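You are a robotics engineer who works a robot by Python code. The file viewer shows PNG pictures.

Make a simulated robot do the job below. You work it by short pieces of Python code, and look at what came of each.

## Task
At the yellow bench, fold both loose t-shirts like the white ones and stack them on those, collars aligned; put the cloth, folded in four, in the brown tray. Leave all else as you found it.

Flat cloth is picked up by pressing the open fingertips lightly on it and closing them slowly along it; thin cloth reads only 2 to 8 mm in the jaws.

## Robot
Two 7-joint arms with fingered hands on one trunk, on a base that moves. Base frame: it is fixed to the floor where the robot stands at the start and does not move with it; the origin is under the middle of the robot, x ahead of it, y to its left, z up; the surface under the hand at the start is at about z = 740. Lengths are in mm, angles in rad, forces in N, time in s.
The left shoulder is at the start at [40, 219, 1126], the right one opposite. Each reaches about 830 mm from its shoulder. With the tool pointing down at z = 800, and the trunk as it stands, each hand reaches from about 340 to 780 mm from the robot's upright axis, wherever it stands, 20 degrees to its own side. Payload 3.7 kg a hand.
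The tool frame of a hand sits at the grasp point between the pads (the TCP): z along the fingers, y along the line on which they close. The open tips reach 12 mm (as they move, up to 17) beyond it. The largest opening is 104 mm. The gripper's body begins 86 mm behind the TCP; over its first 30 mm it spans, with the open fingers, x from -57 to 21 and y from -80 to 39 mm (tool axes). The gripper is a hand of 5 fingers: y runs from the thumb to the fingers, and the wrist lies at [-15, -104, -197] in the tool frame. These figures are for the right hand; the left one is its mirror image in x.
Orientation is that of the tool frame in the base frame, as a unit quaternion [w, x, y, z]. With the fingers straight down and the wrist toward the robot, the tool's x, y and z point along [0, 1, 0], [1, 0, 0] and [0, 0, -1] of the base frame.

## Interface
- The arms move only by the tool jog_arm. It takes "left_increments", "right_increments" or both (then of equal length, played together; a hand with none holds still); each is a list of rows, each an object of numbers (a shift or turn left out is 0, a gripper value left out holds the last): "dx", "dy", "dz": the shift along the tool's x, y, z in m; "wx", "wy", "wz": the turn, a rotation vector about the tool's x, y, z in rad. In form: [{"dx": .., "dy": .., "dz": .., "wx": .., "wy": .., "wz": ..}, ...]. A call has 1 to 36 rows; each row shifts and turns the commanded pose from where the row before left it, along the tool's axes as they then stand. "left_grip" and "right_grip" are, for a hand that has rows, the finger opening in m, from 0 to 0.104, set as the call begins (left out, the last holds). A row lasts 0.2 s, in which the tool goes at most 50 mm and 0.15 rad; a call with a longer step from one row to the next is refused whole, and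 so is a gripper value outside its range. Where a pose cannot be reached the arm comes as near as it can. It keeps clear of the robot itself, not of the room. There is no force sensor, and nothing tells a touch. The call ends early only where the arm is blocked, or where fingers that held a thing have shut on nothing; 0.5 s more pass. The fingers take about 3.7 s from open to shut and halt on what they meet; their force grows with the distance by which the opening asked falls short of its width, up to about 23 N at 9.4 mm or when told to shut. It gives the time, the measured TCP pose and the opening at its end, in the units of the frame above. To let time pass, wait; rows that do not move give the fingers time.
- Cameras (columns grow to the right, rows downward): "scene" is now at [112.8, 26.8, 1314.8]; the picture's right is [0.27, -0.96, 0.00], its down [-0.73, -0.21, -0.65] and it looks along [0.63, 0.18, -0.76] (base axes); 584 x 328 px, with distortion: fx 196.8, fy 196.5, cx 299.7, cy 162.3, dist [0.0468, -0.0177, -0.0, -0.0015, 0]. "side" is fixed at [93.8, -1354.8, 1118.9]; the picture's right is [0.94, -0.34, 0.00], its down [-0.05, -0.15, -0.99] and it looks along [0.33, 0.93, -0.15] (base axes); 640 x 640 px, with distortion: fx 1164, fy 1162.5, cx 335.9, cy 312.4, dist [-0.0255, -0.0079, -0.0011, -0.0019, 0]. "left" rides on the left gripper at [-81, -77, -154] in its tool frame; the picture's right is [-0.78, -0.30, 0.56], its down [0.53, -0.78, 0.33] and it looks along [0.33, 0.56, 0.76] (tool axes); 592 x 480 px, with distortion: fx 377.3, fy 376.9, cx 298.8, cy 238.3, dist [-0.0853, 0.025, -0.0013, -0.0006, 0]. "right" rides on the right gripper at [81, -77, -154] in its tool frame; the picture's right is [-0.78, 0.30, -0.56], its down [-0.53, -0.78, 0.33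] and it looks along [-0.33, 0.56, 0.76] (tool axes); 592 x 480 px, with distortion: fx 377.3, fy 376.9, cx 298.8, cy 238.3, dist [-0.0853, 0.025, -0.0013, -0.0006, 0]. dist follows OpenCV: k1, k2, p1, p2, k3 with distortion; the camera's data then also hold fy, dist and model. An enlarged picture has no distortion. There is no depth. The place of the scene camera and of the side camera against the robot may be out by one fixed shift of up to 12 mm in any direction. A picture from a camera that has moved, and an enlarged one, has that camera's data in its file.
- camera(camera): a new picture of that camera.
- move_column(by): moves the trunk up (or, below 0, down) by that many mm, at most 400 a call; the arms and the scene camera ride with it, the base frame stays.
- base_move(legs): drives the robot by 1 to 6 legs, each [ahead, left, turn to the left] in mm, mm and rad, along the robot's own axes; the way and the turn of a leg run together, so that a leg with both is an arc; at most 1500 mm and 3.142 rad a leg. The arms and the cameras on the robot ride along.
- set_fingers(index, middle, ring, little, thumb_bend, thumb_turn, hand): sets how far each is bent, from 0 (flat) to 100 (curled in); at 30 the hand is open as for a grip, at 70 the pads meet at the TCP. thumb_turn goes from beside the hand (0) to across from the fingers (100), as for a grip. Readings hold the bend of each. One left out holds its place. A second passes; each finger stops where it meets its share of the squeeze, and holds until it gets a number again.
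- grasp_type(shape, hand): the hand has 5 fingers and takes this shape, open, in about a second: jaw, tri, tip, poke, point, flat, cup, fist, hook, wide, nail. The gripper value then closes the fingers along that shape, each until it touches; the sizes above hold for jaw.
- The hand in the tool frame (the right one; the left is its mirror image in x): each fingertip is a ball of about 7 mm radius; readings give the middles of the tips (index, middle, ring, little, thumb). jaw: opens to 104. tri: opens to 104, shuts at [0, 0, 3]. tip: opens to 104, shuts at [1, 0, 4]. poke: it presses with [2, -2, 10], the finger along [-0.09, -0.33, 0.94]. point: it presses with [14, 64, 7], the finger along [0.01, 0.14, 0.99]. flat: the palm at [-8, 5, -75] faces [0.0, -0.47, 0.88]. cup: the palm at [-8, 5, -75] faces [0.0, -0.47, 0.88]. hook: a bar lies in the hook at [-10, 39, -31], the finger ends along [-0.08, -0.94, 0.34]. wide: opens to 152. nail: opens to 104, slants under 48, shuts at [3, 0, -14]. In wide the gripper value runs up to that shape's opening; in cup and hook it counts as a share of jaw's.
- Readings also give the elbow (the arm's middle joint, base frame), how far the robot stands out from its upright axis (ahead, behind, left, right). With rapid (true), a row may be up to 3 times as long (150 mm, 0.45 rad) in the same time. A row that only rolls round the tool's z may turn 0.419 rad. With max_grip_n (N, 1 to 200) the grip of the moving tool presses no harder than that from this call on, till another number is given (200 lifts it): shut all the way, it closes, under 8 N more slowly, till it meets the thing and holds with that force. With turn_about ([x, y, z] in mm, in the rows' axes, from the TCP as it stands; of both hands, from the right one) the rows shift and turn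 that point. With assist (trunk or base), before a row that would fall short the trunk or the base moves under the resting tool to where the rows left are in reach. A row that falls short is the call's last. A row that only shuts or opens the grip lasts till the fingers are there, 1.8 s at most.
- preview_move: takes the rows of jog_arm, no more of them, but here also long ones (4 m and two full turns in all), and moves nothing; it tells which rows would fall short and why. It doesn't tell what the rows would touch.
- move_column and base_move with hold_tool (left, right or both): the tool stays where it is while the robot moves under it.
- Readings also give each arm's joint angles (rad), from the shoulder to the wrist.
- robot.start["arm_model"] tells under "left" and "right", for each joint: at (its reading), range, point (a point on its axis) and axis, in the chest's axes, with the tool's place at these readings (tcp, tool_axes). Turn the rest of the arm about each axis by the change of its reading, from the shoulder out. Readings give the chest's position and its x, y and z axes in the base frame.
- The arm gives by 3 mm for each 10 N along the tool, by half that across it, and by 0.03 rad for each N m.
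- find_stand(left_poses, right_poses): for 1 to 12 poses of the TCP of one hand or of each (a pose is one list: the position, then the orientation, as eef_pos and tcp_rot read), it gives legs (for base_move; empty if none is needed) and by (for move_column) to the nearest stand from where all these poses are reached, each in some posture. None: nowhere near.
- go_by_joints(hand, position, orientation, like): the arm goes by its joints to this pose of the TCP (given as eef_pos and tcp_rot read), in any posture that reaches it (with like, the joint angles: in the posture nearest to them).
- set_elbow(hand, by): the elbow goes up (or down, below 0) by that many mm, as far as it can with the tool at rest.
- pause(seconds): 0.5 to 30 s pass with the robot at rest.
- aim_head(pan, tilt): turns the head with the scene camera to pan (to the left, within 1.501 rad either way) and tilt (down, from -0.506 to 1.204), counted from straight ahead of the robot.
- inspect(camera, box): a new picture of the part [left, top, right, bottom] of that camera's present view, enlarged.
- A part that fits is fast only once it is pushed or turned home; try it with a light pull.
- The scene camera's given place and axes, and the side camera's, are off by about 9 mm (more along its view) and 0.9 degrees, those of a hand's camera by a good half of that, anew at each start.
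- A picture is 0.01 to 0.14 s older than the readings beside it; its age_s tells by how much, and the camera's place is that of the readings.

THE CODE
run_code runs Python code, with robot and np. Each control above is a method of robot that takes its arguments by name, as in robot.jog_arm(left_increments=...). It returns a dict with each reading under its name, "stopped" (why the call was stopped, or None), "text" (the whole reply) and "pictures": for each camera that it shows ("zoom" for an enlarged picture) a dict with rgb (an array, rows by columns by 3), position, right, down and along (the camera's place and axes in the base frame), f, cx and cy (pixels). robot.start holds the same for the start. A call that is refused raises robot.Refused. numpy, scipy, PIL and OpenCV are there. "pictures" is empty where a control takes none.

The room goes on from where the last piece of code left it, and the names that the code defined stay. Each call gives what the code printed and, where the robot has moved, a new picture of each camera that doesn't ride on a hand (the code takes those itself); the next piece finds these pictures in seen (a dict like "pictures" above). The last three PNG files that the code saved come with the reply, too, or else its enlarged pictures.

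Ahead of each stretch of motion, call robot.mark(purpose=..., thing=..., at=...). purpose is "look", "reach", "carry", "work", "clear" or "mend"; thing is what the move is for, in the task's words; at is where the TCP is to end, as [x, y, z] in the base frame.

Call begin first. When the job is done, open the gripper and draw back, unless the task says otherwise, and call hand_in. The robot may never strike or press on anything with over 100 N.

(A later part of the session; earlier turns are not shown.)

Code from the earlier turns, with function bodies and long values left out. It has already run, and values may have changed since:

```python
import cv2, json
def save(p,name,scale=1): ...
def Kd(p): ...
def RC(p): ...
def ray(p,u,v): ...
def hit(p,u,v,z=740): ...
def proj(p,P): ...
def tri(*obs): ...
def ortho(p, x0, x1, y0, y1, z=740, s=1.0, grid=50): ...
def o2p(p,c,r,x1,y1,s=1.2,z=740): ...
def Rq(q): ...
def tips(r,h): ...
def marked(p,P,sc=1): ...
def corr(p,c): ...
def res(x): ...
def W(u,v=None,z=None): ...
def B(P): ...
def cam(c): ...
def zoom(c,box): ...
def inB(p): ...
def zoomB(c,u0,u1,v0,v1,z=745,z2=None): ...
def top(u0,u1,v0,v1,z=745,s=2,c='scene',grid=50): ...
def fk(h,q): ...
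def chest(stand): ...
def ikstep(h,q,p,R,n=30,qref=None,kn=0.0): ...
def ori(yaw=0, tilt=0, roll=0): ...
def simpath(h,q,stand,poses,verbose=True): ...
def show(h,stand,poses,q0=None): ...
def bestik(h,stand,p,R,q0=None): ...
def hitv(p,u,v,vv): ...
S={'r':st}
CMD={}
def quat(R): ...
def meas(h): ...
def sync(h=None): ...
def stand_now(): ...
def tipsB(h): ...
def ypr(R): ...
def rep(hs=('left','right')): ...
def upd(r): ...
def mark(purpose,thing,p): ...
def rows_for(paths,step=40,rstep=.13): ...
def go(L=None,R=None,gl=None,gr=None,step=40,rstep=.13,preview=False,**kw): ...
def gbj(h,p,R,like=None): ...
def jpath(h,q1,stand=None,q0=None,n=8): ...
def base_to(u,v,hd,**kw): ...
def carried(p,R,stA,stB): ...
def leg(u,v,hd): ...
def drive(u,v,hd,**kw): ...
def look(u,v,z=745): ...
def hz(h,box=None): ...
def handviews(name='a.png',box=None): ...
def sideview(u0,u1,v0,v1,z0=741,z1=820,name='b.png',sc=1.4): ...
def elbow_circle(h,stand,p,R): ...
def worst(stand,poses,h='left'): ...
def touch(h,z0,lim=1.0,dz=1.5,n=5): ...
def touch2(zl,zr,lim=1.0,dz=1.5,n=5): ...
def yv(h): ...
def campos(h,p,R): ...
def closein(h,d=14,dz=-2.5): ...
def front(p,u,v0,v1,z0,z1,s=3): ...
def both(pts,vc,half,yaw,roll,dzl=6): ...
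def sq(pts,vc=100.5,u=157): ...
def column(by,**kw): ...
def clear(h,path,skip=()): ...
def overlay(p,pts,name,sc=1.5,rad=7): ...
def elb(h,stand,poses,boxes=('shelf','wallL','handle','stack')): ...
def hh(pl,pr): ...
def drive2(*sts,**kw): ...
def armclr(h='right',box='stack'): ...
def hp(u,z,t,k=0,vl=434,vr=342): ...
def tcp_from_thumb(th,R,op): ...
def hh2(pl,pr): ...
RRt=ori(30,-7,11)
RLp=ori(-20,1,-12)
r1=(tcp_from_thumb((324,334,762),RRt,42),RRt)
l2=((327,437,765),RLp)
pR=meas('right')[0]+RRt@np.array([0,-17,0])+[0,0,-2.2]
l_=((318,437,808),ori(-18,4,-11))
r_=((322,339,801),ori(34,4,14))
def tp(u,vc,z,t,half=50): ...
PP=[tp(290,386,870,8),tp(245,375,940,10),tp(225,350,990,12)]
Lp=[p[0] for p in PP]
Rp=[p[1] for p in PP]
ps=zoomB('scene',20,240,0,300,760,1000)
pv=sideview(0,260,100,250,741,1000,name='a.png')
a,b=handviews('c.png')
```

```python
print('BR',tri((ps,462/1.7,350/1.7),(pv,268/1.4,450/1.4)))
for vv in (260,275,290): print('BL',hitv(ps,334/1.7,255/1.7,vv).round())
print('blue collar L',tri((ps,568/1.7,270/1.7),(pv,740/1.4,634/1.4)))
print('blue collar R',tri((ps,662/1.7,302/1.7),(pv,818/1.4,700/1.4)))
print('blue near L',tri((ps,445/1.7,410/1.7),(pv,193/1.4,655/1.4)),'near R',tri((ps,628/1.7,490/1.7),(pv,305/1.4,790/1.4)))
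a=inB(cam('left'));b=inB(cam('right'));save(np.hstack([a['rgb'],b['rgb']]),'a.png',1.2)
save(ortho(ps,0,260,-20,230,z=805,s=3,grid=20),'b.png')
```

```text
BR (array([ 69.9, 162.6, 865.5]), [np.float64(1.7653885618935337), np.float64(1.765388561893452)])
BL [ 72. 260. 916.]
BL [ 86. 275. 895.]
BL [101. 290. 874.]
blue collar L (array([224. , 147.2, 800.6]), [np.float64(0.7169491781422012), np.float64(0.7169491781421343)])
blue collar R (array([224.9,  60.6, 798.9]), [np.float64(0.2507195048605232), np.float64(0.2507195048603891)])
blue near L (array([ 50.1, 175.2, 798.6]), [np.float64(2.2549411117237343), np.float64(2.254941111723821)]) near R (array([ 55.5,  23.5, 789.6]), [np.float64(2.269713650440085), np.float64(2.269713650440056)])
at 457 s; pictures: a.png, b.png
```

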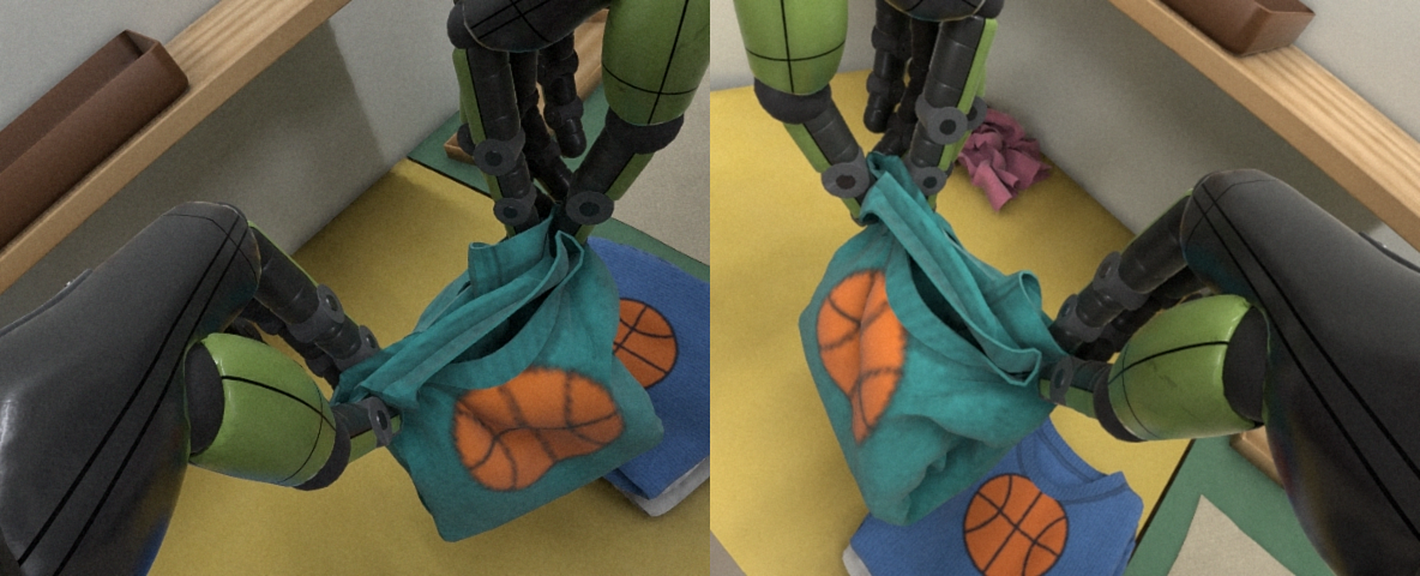

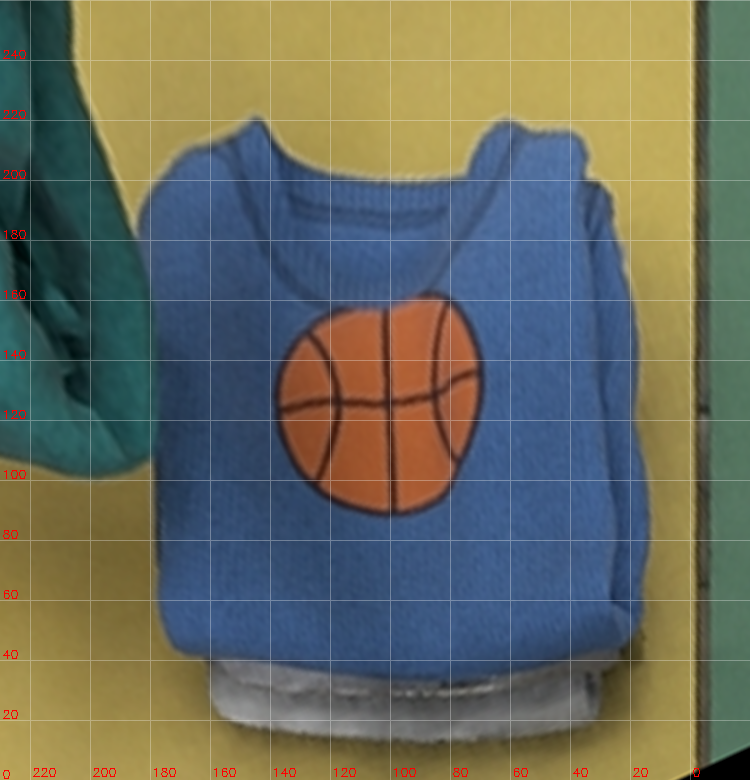

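```python
print('BL',tri((a,443/1.2,540/1.2),(b,89/1.2,320/1.2),(ps,334/1.7,255/1.7)))
print('BR',tri((a,662/1.2,432/1.2),(b,178/1.2,520/1.2),(ps,452/1.7,349/1.7)))
print('ball',tri((a,537/1.2,430/1.2),(b,158/1.2,350/1.2),(ps,375/1.7,222/1.7)))
print('collarR',tri((a,572/1.2,235/1.2),(b,325/1.2,355/1.2)))
```

```text
BL (array([ 86.4, 279.4, 890.4]), [np.float64(1.8148104508018248), np.float64(3.1863918514772225), np.float64(3.181281140307016)])
BR (array([ 53.2, 162.4, 883.4]), [np.float64(0.5205933580685721), np.float64(1.3262159532058824), np.float64(1.798017902255721)])
ball (array([ 69.8, 214.7, 965.2]), [np.float64(1.893484212505832), np.float64(2.530703944633628), np.float64(1.8972530329040684)])
collarR (array([  93.3,  160.8, 1008.4]), [np.float64(0.37514409173986), np.float64(0.3751440917398748)])
at 457 s; pictures: none, as the robot has not moved
```

```python
def tq(u,vc,z,t,a,half=50):
    d=np.array([-np.sin(np.radians(a)),np.cos(np.radians(a))])*half
    return ((u+d[0],vc+d[1],z+6),ori(-22+a,t,-11)),((u-d[0],vc-d[1],z),ori(26+a,t,13))
PP=[tq(118,135,988,12,9),tq(118,97,958,10,14)]
Lp=[p[0] for p in PP];Rp=[p[1] for p in PP]
print([hh(*p) for p in PP],worst(stand_now(),Lp),elb('right',stand_now(),Rp,('shelf',)))
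go(L=Lp,R=Rp,preview=True)
go(L=Lp,R=Rp,step=20)
rep()
ps=zoomB('scene',20,240,0,220,760,980);save(ps,'b.png',1.7)
pv=sideview(0,260,50,200,741,980,name='a.png')
a=inB(cam('left'));b=inB(cam('right'));save(np.hstack([a['rgb'],b['rgb']]),'c.png',1.2)
```

```text
[30, 27] [(449, 344), (437, 326)] [('shelf', 390, 327), ('shelf', 442, 316)]
4 rows: every row is in reach
l [106.2 145.  964.5] ypr [ -8.  10. -11.] d [ 0.3 -0.5  0.5] open 0.0 elb [-214.  436. 1143.] q [1.58, 0.87, -1.61, 2.16, 0.97, -0.9, 1.11]
r [129.9  48.  957.6] ypr [40. 10. 13.] d [-0.2 -0.5 -0.4] open 0.0 elb [  80. -349. 1004.] q [1.0, 0.62, -0.97, 2.2, 0.72, -1.4, 1.04]
at 461 s; pictures: scene, side, b.png, a.png, c.png
```

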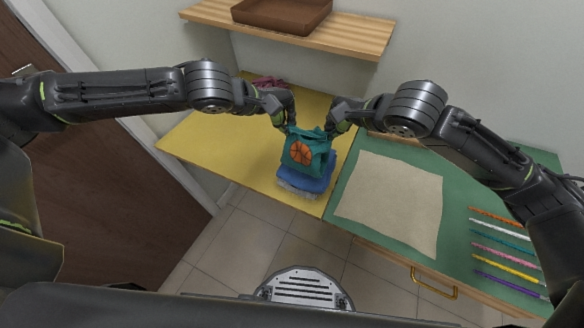

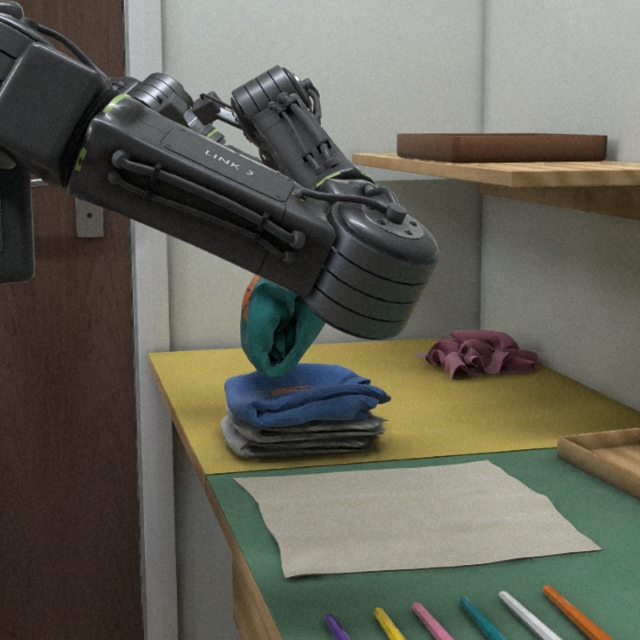

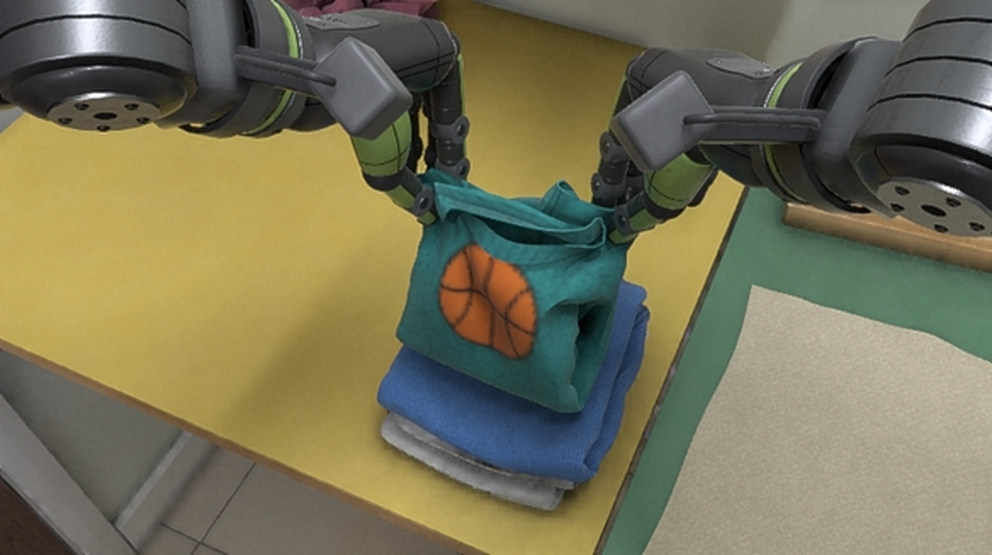

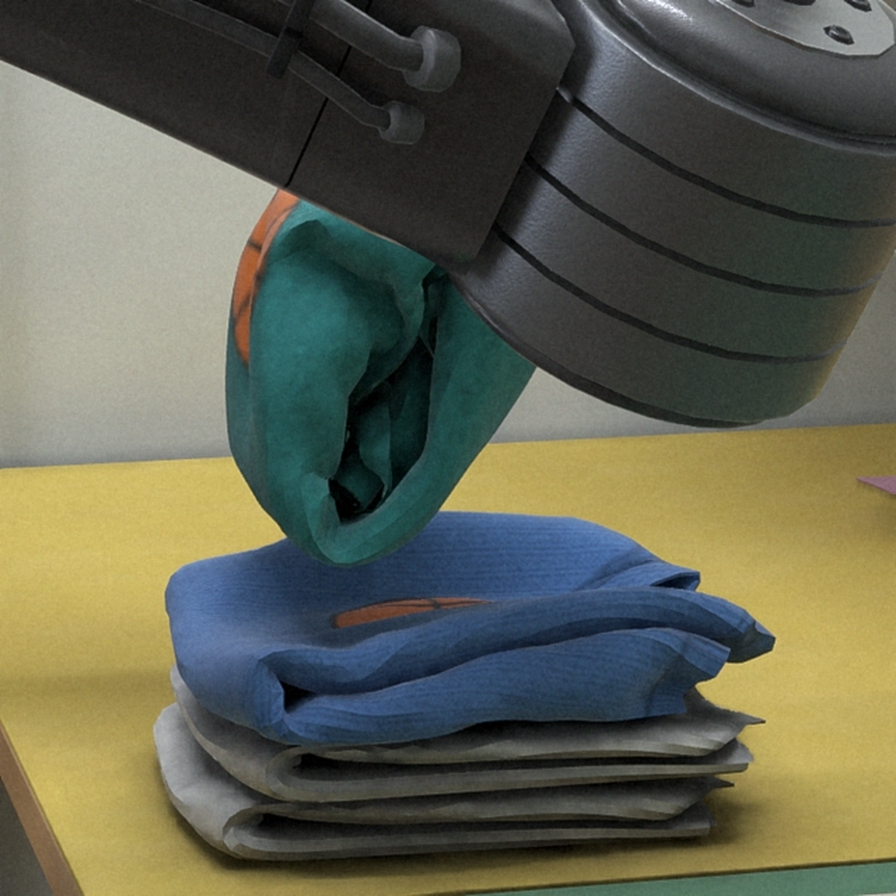

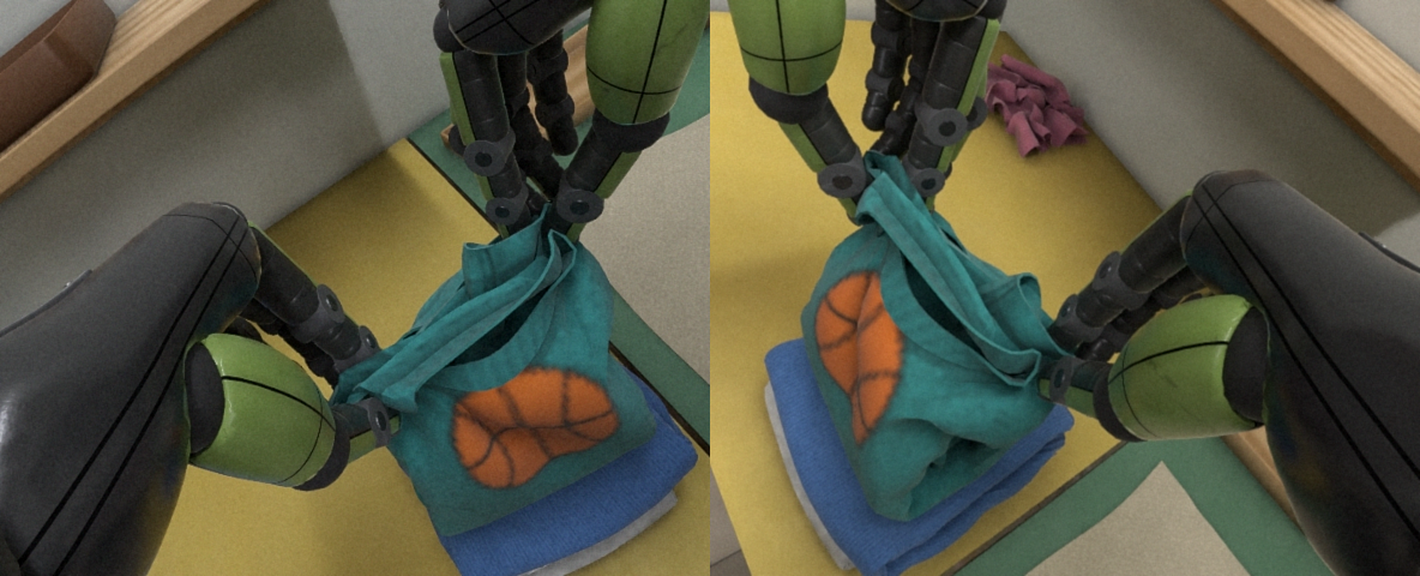

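```python
print('BL',tri((a,443/1.2,533/1.2),(b,92/1.2,320/1.2),(ps,398/1.7,337/1.7)))
print('BR',tri((a,654/1.2,428/1.2),(b,182/1.2,520/1.2),(ps,572/1.7,411/1.7),(pv,325/1.4,558/1.4)))
print('low',hitv(pv,350/1.4,563/1.4,50),'front',hitv(pv,228/1.4,400/1.4,100),'back',hitv(pv,533/1.4,370/1.4,60))
print('ridge',hitv(pv,400/1.4,628/1.4,35),hitv(pv,300/1.4,655/1.4,35),hitv(pv,300/1.4,540/1.4,170),hitv(pv,480/1.4,512/1.4,170))
```

```text
BL (array([ 67.5, 164. , 854.6]), [np.float64(2.0653973730889987), np.float64(2.3895243643460593), np.float64(0.7184234570172976)])
BR (array([ 70.3,  41.2, 837.3]), [np.float64(3.529188117418085), np.float64(5.224869908681056), np.float64(3.0307500941651697), np.float64(6.010353461273813)])
low [ 85.8  50.  832.7] front [ 57.  100.  875.8] back [146.   60.  888.4]
ridge [ 98.2  35.  815. ] [ 67.3  35.  808.5] [ 92.4 170.  814.3] [154.1 170.  820.7]
at 461 s; pictures: none, as the robot has not moved
```

```python
PP=[tq(95,97,945,10,14),tq(100,97,928,9,14),tq(132,98,915,6,12),tq(164,99,886,3,9),tq(184,100,852,0,7),tq(189,101,836,-2,6)]
Lp=[p[0] for p in PP];Rp=[p[1] for p in PP]
print([hh(*p) for p in PP],elb('right',stand_now(),Rp,('shelf','wtray')))
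go(L=Lp,R=Rp,preview=True)
go(L=Lp,R=Rp,step=[14,9,15,15,13,8])
rep()
ps=zoomB('scene',20,240,0,220,760,880);save(ps,'b.png',1.7)
pv=sideview(0,260,50,200,741,880,name='a.png')
a,b=handviews('c.png')
```

```text
[27, 26, 22, 17, 12, 9] [('wtray', 370, 299), ('wtray', 372, 308), ('wtray', 370, 341), ('wtray', 370, 375), ('wtray', 369, 405), ('wtray', 368, 418)]
8 rows: every row is in reach
l [184.6 151.2 842.3] ypr [-16.  -2. -11.] d [0.9 0.5 0.3] open 0.0 elb [-138.  385. 1102.] q [1.44, 0.57, -1.71, 1.55, 1.37, -0.72, 0.48]
r [194.1  50.8 835.7] ypr [32. -2. 13.] d [-0.1 -0.4 -0.3] open 0.0 elb [  69. -333.  976.] q [0.9, 0.55, -1.06, 1.79, 0.73, -1.21, 0.91]
at 465 s; pictures: scene, side, b.png, a.png, c.png
```

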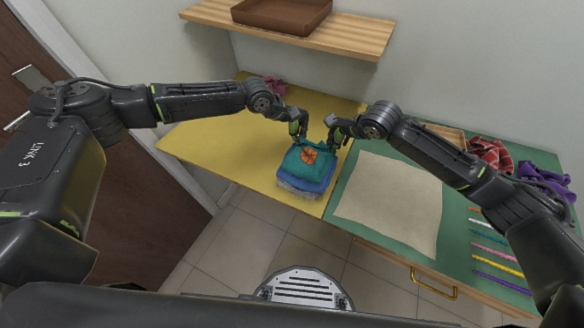

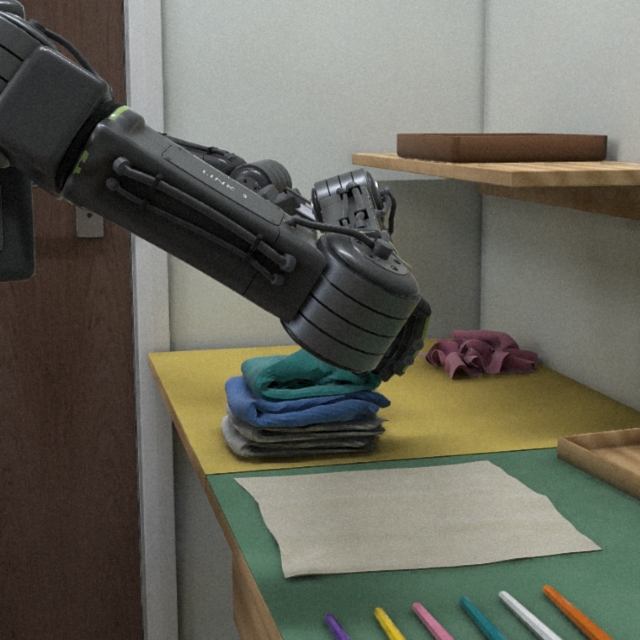

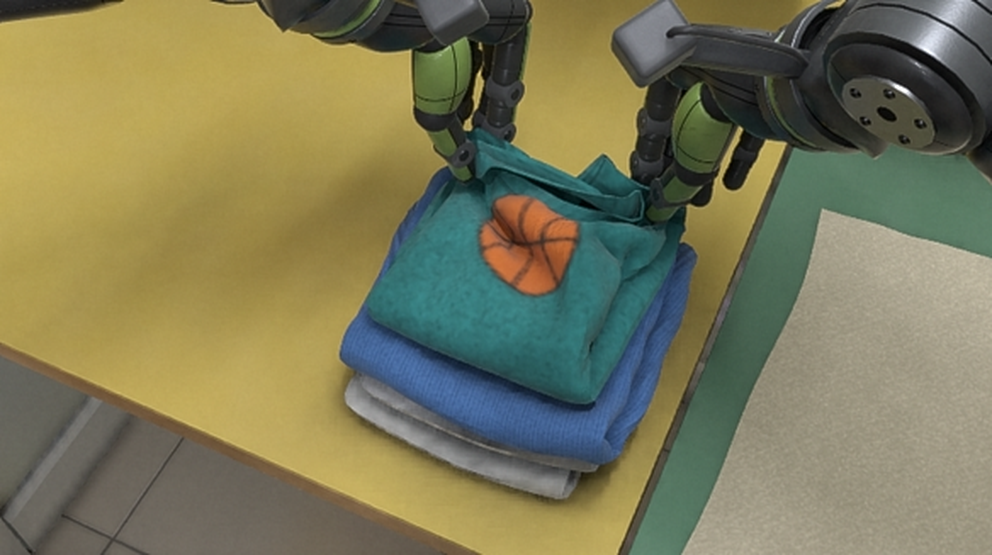

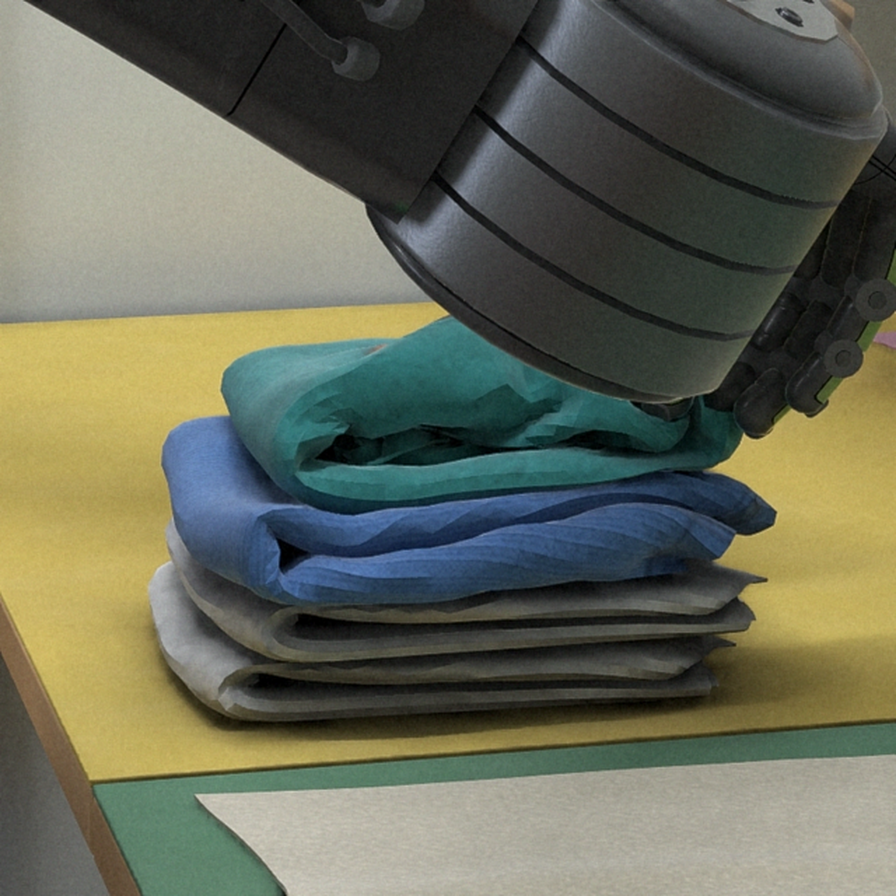

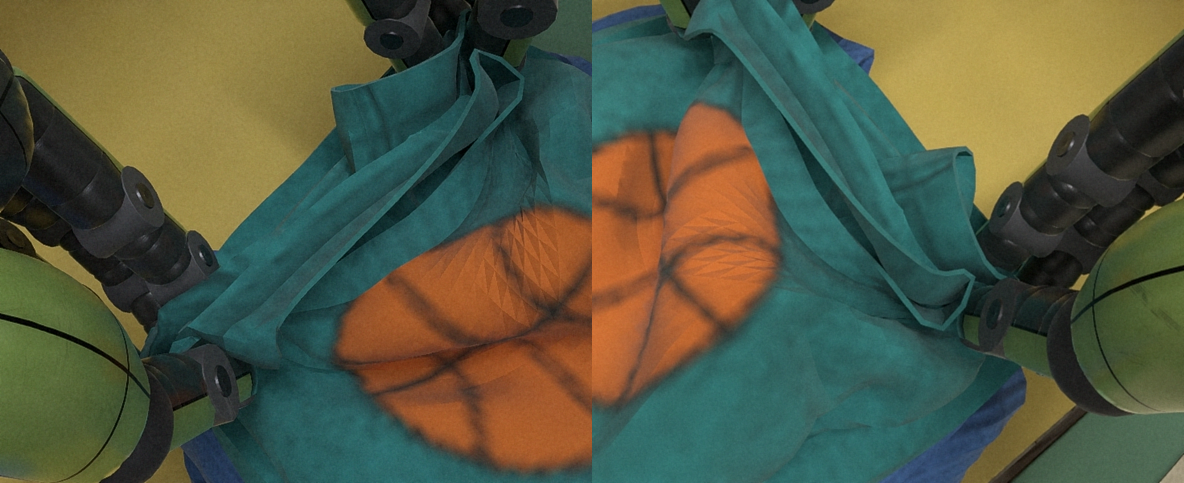

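```python
mark('work','teal t-shirt: lay the collar flat',(232,101,835))
A_=ori(-16,-4,-11);B_=ori(30,-4,13)
P0=(((186,151,838),A_),((195,51,832),B_))
P1=(((202,151,838),A_),((210,53,832),B_))
P2=(((230,148,836),A_),((238,56,829),ori(33,-4,15)))
P3=(((228,152,880),ori(-16,2,-11)),((234,50,874),ori(33,2,15)))
print([hh(*p) for p in (P0,P1,P2,P3)])
go(L=[P0[0]],R=[P0[1]],step=5)
go(L=[P1[0]],R=[P1[1]],gl=32,gr=32,step=2.6)
a,b=handviews('a.png')
go(L=[P2[0]],R=[P2[1]],step=6)
a,b=handviews('b.png')
go(L=[P3[0]],R=[P3[1]],step=16)
rep()
ps=zoomB('scene',20,240,0,220,760,880);save(ps,'c.png',1.7)
```

```text
[3, 1, 5, 25]
l [228.4 152.5 880.9] ypr [-16.   2. -11.] d [0.4 0.5 0.9] open 31.5 elb [-121.  372. 1116.] q [1.49, 0.51, -1.68, 1.42, 1.46, -0.72, 0.4]
r [233.9  49.6 873.4] ypr [33.  2. 15.] d [-0.1 -0.4 -0.6] open 32.0 elb [  76. -334.  991.] q [0.95, 0.56, -0.99, 1.72, 0.8, -1.17, 0.82]
at 471 s; pictures: scene, side, a.png, b.png, c.png
```

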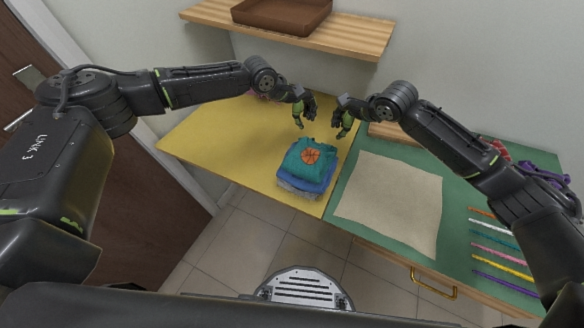

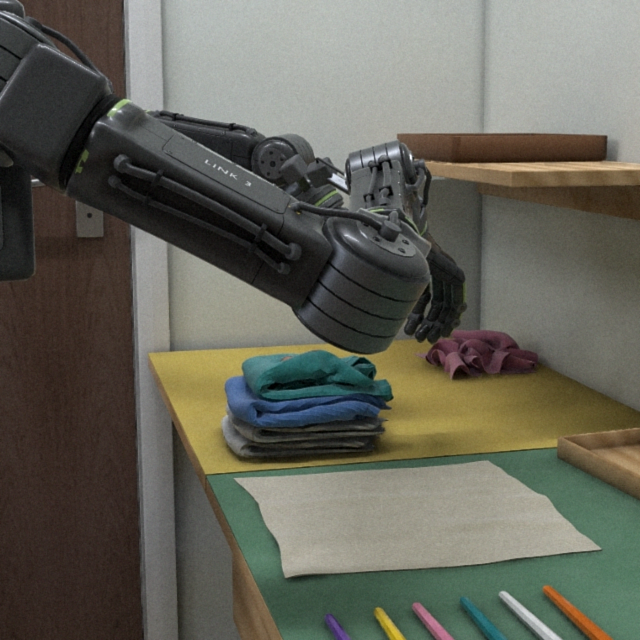

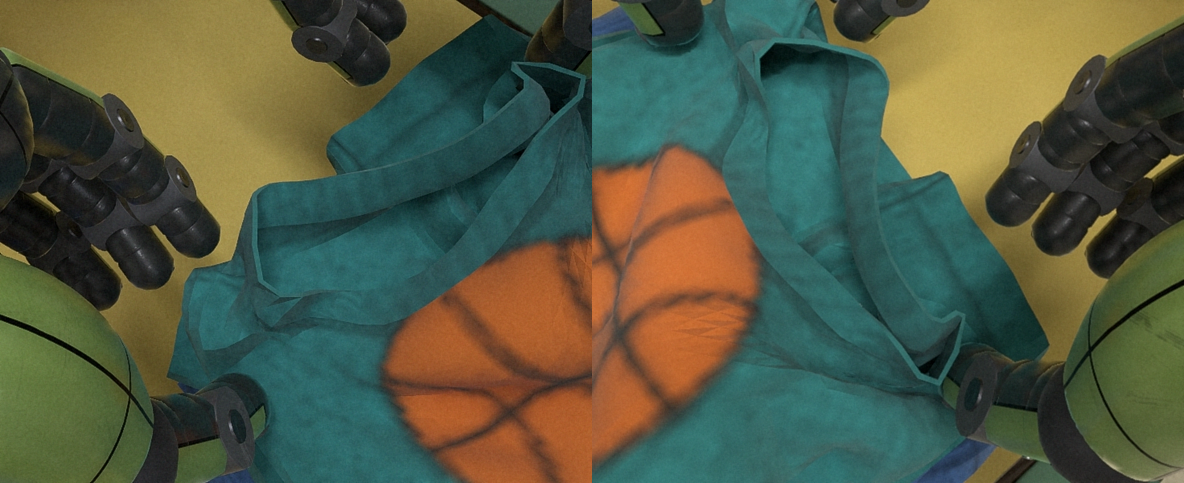

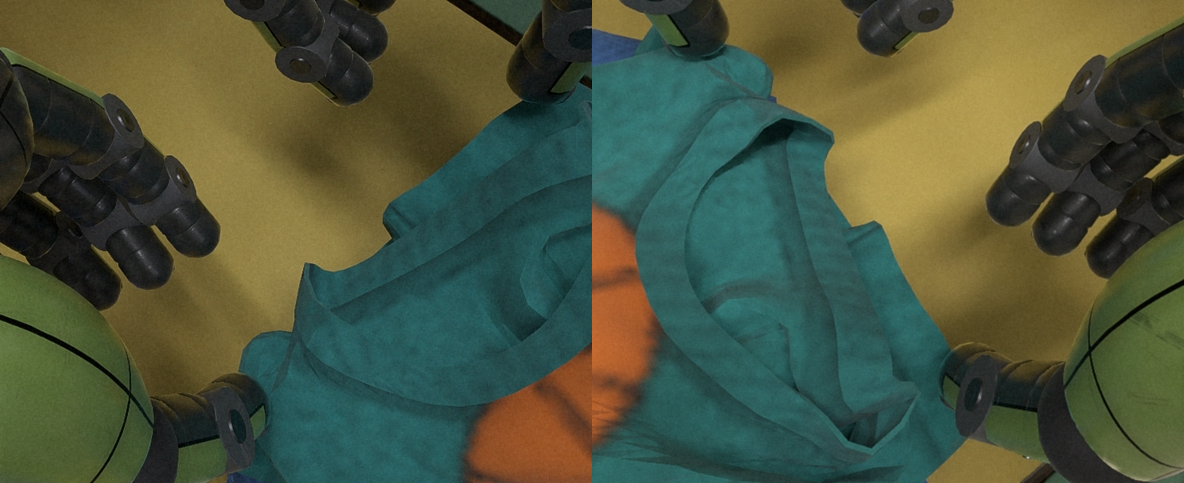

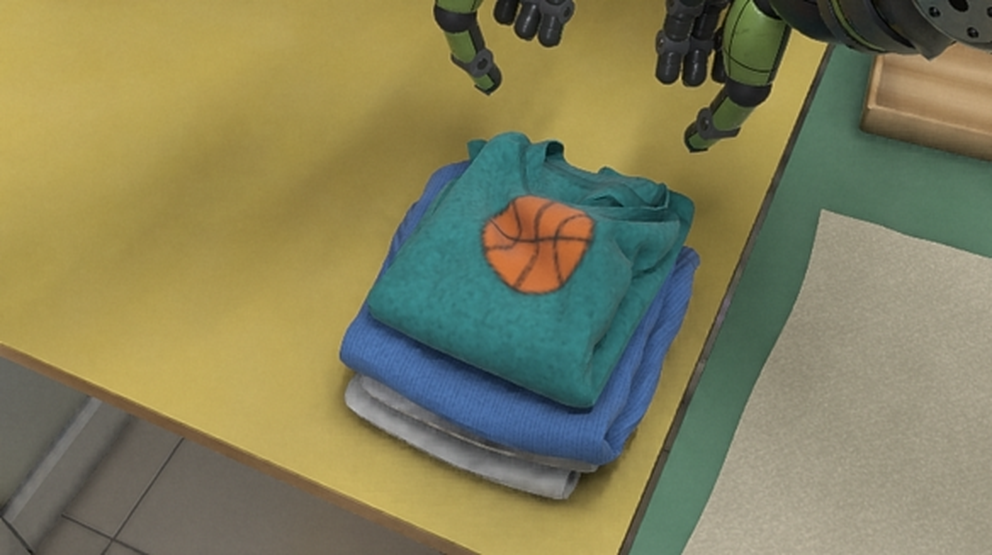

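```python
a=zoomB('left',130,240,25,175,815,855);b=zoomB('right',130,240,25,175,815,855)
save(np.hstack([cv2.resize(a['rgb'],(592,483)),cv2.resize(b['rgb'],(592,483))]),'a.png',1.2)
save(np.hstack([ortho(ps,30,250,0,200,z=835,s=3,grid=20),ortho(inB(cam('left')),30,250,0,200,z=835,s=3,grid=20)]),'b.png')
pv=sideview(30,250,40,160,770,870,name='c.png')
```

```text
at 471 s; pictures: a.png, b.png, c.png
```

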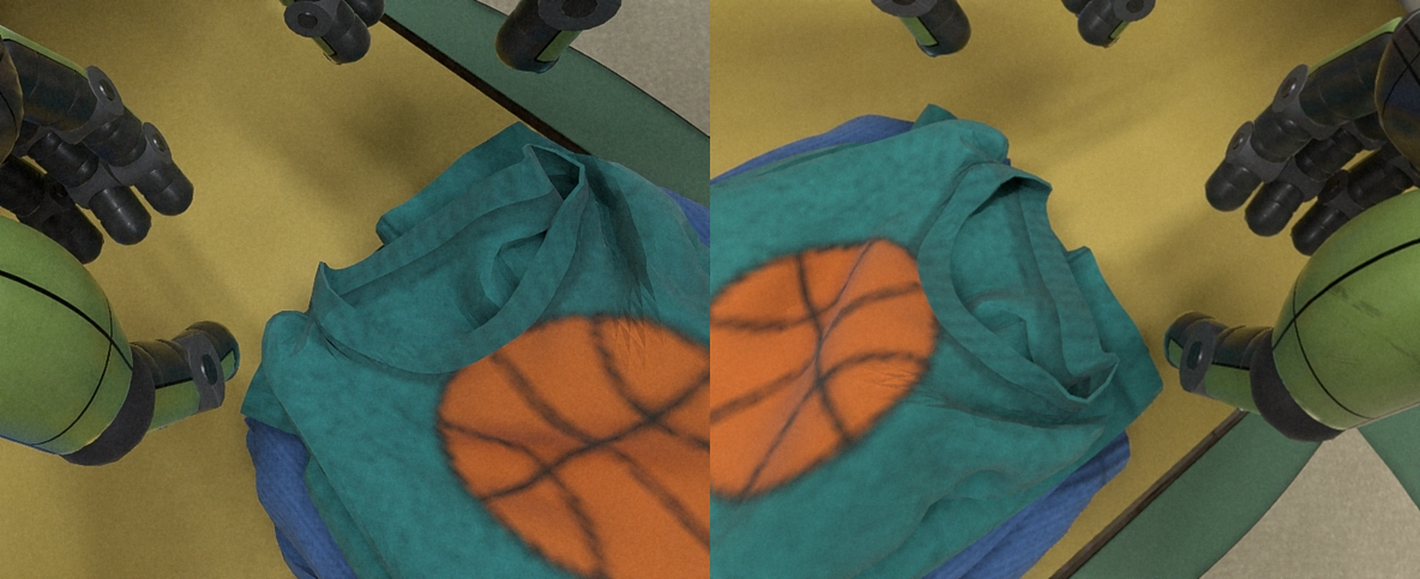

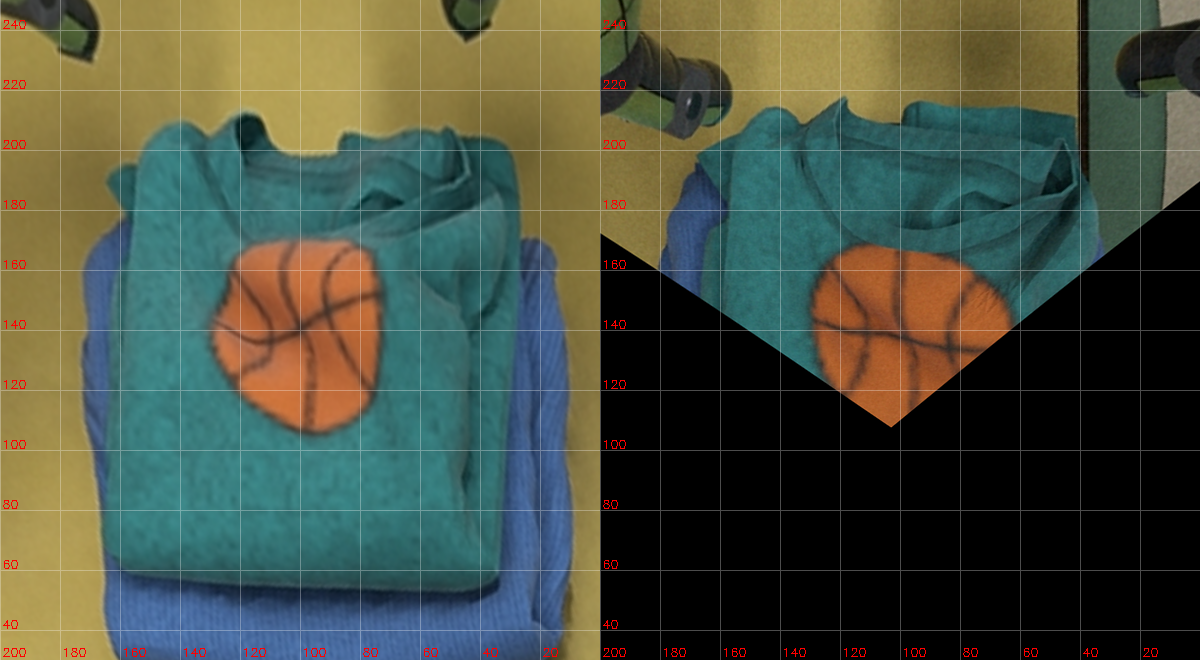

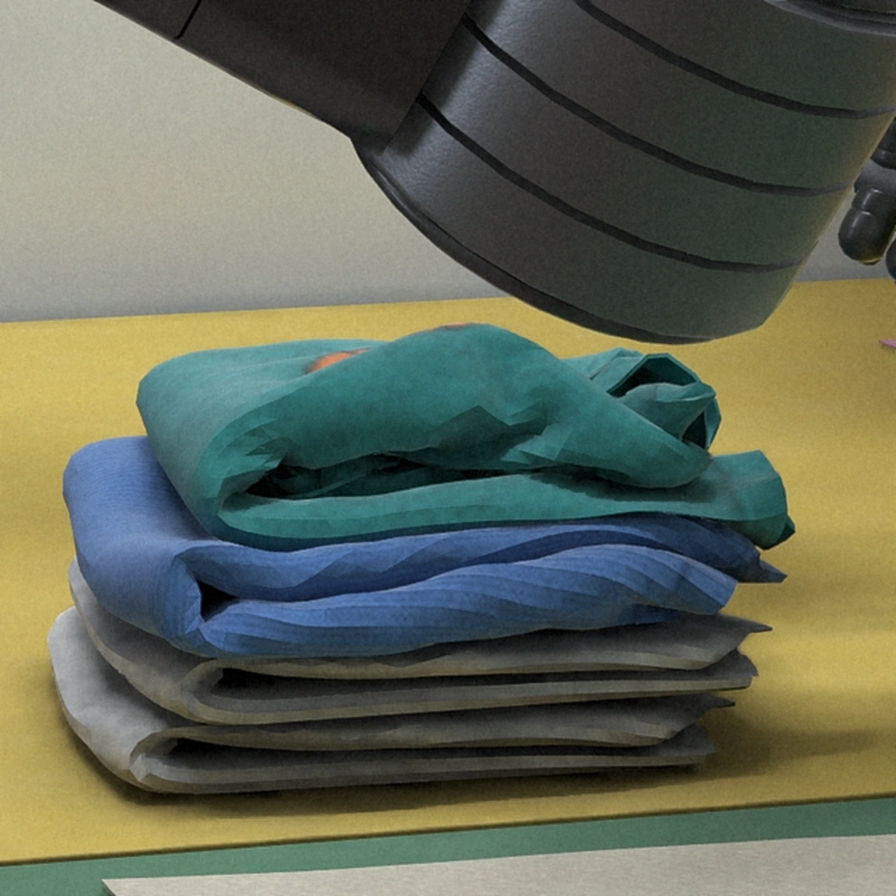

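```python
print(a['rgb'].shape,b['rgb'].shape)
print('tube far',tri((a,525/1.2,147/1.2),(b,407/1.2,355/1.2)))
print('tube near',tri((a,583/1.2,165/1.2),(b,378/1.2,398/1.2)))
print('tube side',tri((a,570/1.2,152/1.2),(b,403/1.2,380/1.2)))
print('left pt',tri((a,320/1.2,262/1.2),(b,341/1.2,186/1.2)))
print('hem corner',tri((a,520/1.2,122/1.2),(b,452/1.2,392/1.2)))
print('hem mid',tri((a,380/1.2,216/1.2),(b,376/1.2,248/1.2)))
print('neck low',tri((a,440/1.2,372/1.2),(b,208/1.2,250/1.2)))
print(hitv(pv,480/1.4,324/1.4,70),hitv(pv,640/1.4,420/1.4,45),hitv(pv,700/1.4,480/1.4,35),hitv(pv,750/1.4,452/1.4,80))
```

```text
(483, 592, 3) (483, 592, 3)
tube far (array([201.4,  49. , 839.7]), [np.float64(0.5834939039921843), np.float64(0.5834939039921226)])
tube near (array([186.7,  43.6, 840.7]), [np.float64(0.5628172751624345), np.float64(0.5628172751624984)])
tube side (array([193.1,  43.3, 842.9]), [np.float64(1.3900343831591433), np.float64(1.3900343831591218)])
left pt (array([222.3, 117.9, 820.3]), [np.float64(0.6057186592077327), np.float64(0.6057186592077404)])
hem corner (array([217.5,  30.7, 808.3]), [np.float64(1.5222488632716566), np.float64(1.5222488632716427)])
hem mid (array([222.3,  90.9, 814.9]), [np.float64(1.2364505628257203), np.float64(1.2364505628256959)])
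neck low (array([170.3, 113.9, 832.2]), [np.float64(1.2116237857153809), np.float64(1.2116237857153298)])
[143.8  70.  857. ] [180.9  45.  834.3] [194.5  35.  819.7] [221.4  80.  815.9]
at 471 s; pictures: none, as the robot has not moved
```

```python
mark('work','teal t-shirt: smooth the right shoulder',(203,66,830))
Rs=ori(12,0,3)
Rp=[((195,58,880),ori(20,0,7)),((170,62,862),Rs),((172,62,836),Rs),((203,68,829),Rs),((206,68,875),Rs)]
Lp=[((205,215,900),ori(-12,6,-8)),((190,250,905),ori(-10,8,-5))]
print([hh(Lp[min(i,1)],p) for i,p in enumerate(Rp)],worst(stand_now(),Lp))
go(L=Lp,R=Rp[:2],gr=6,step=[20,14])
go(R=Rp[2:4],step=[9,6])
b=hz('right');save(b,'a.png',1.2)
go(R=Rp[4:],step=15)
rep()
ps=zoomB('scene',20,240,0,220,760,880)
b=zoomB('right',130,240,25,175,815,855);save(b,'b.png',1.2)
pv=sideview(30,250,40,160,770,870,name='c.png')
```

```text
[23, 25, 38, 42, 22] [(411, 458), (428, 441)]
l [190.2 251.1 905.6] ypr [-10.   8.  -5.] d [0.2 1.1 0.6] open 31.5 elb [-197.  428. 1131.] q [1.54, 0.81, -1.7, 1.66, 1.25, -0.67, 0.52]
r [205.8  68.4 874.6] ypr [12. -0.  3.] d [-0.2  0.4 -0.4] open 6.9 elb [  87. -262.  994.] q [1.04, 0.35, -1.12, 1.75, 0.48, -1.64, 1.25]
at 477 s; pictures: scene, side, a.png, b.png, c.png
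```

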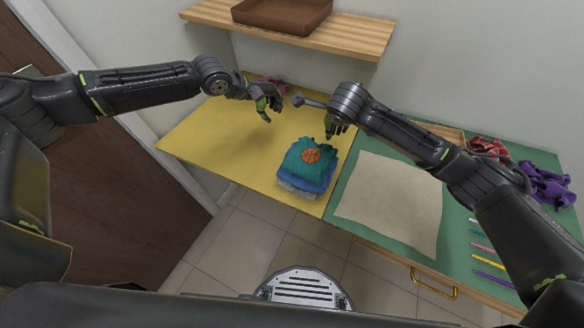

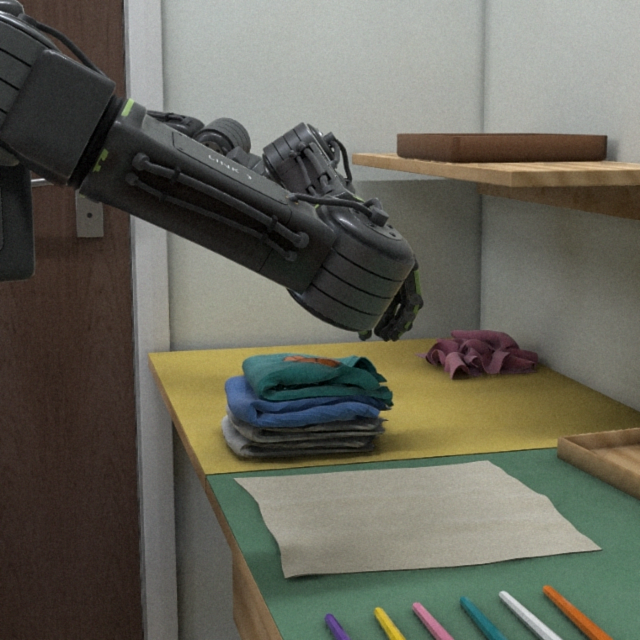

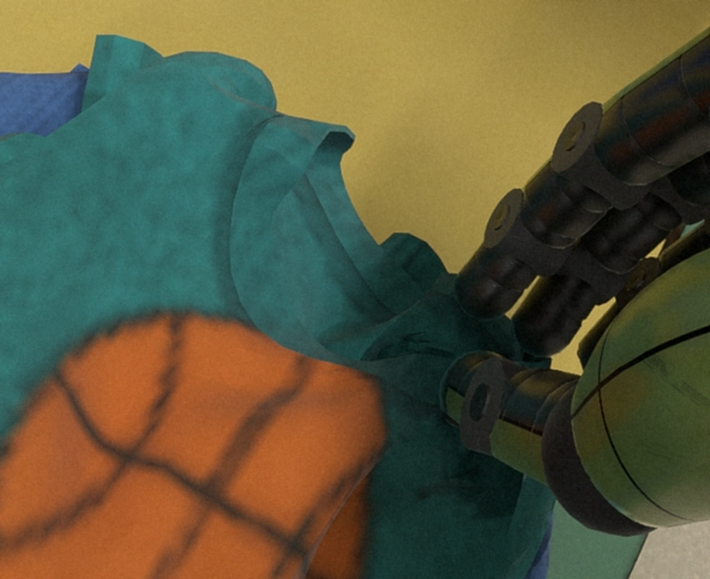

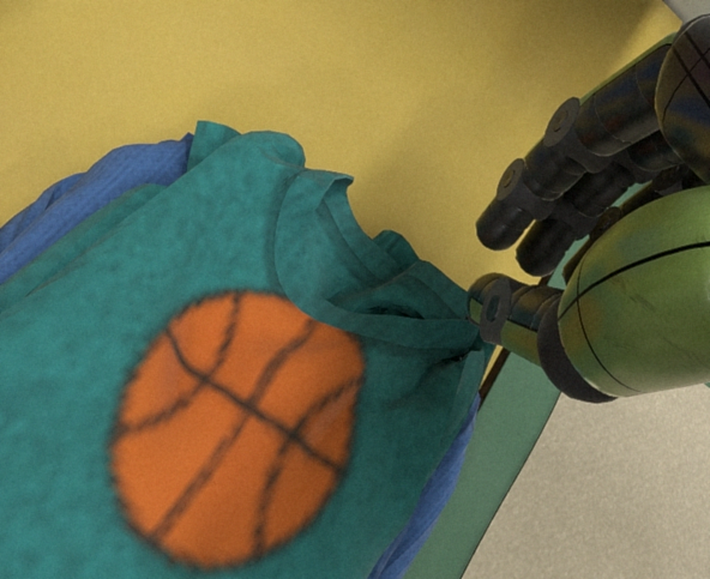

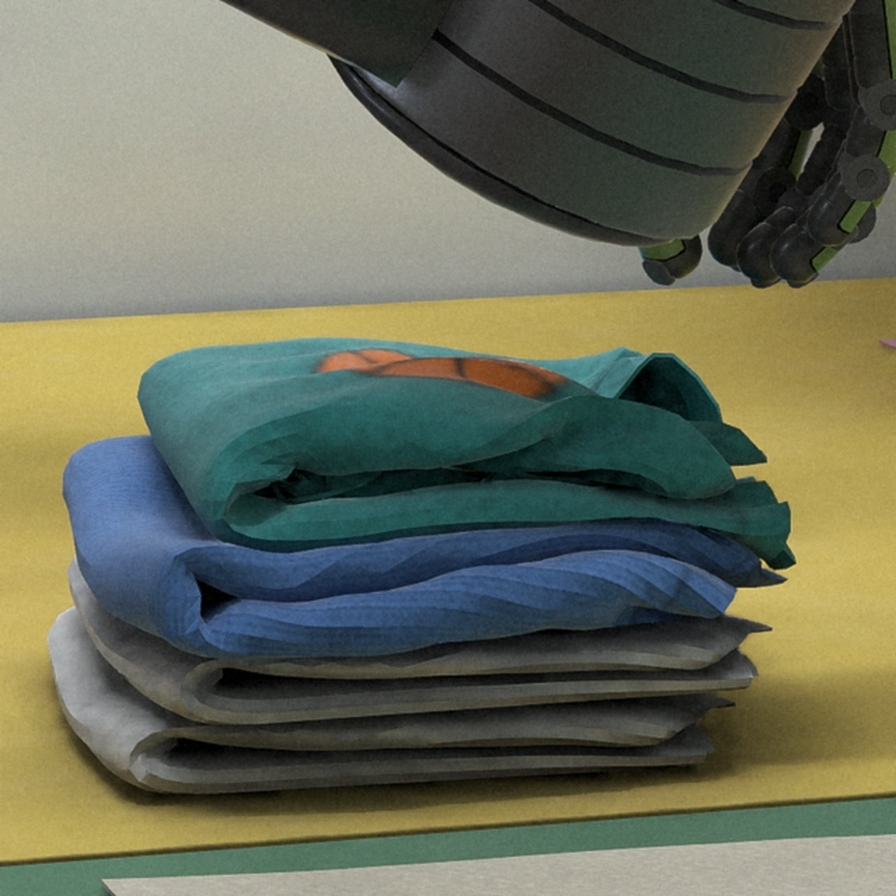

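```python
ps=zoomB('scene',20,240,0,220,760,860);save(ps,'a.png',1.7)
a=zoomB('left',30,240,15,185,815,845)
save(np.hstack([ortho(ps,20,250,0,200,z=828,s=3,grid=20),ortho(a,20,250,0,200,z=828,s=3,grid=20)]),'b.png')
save(a,'c.png',1.5)
```

```text
at 477 s; pictures: a.png, b.png, c.png
```

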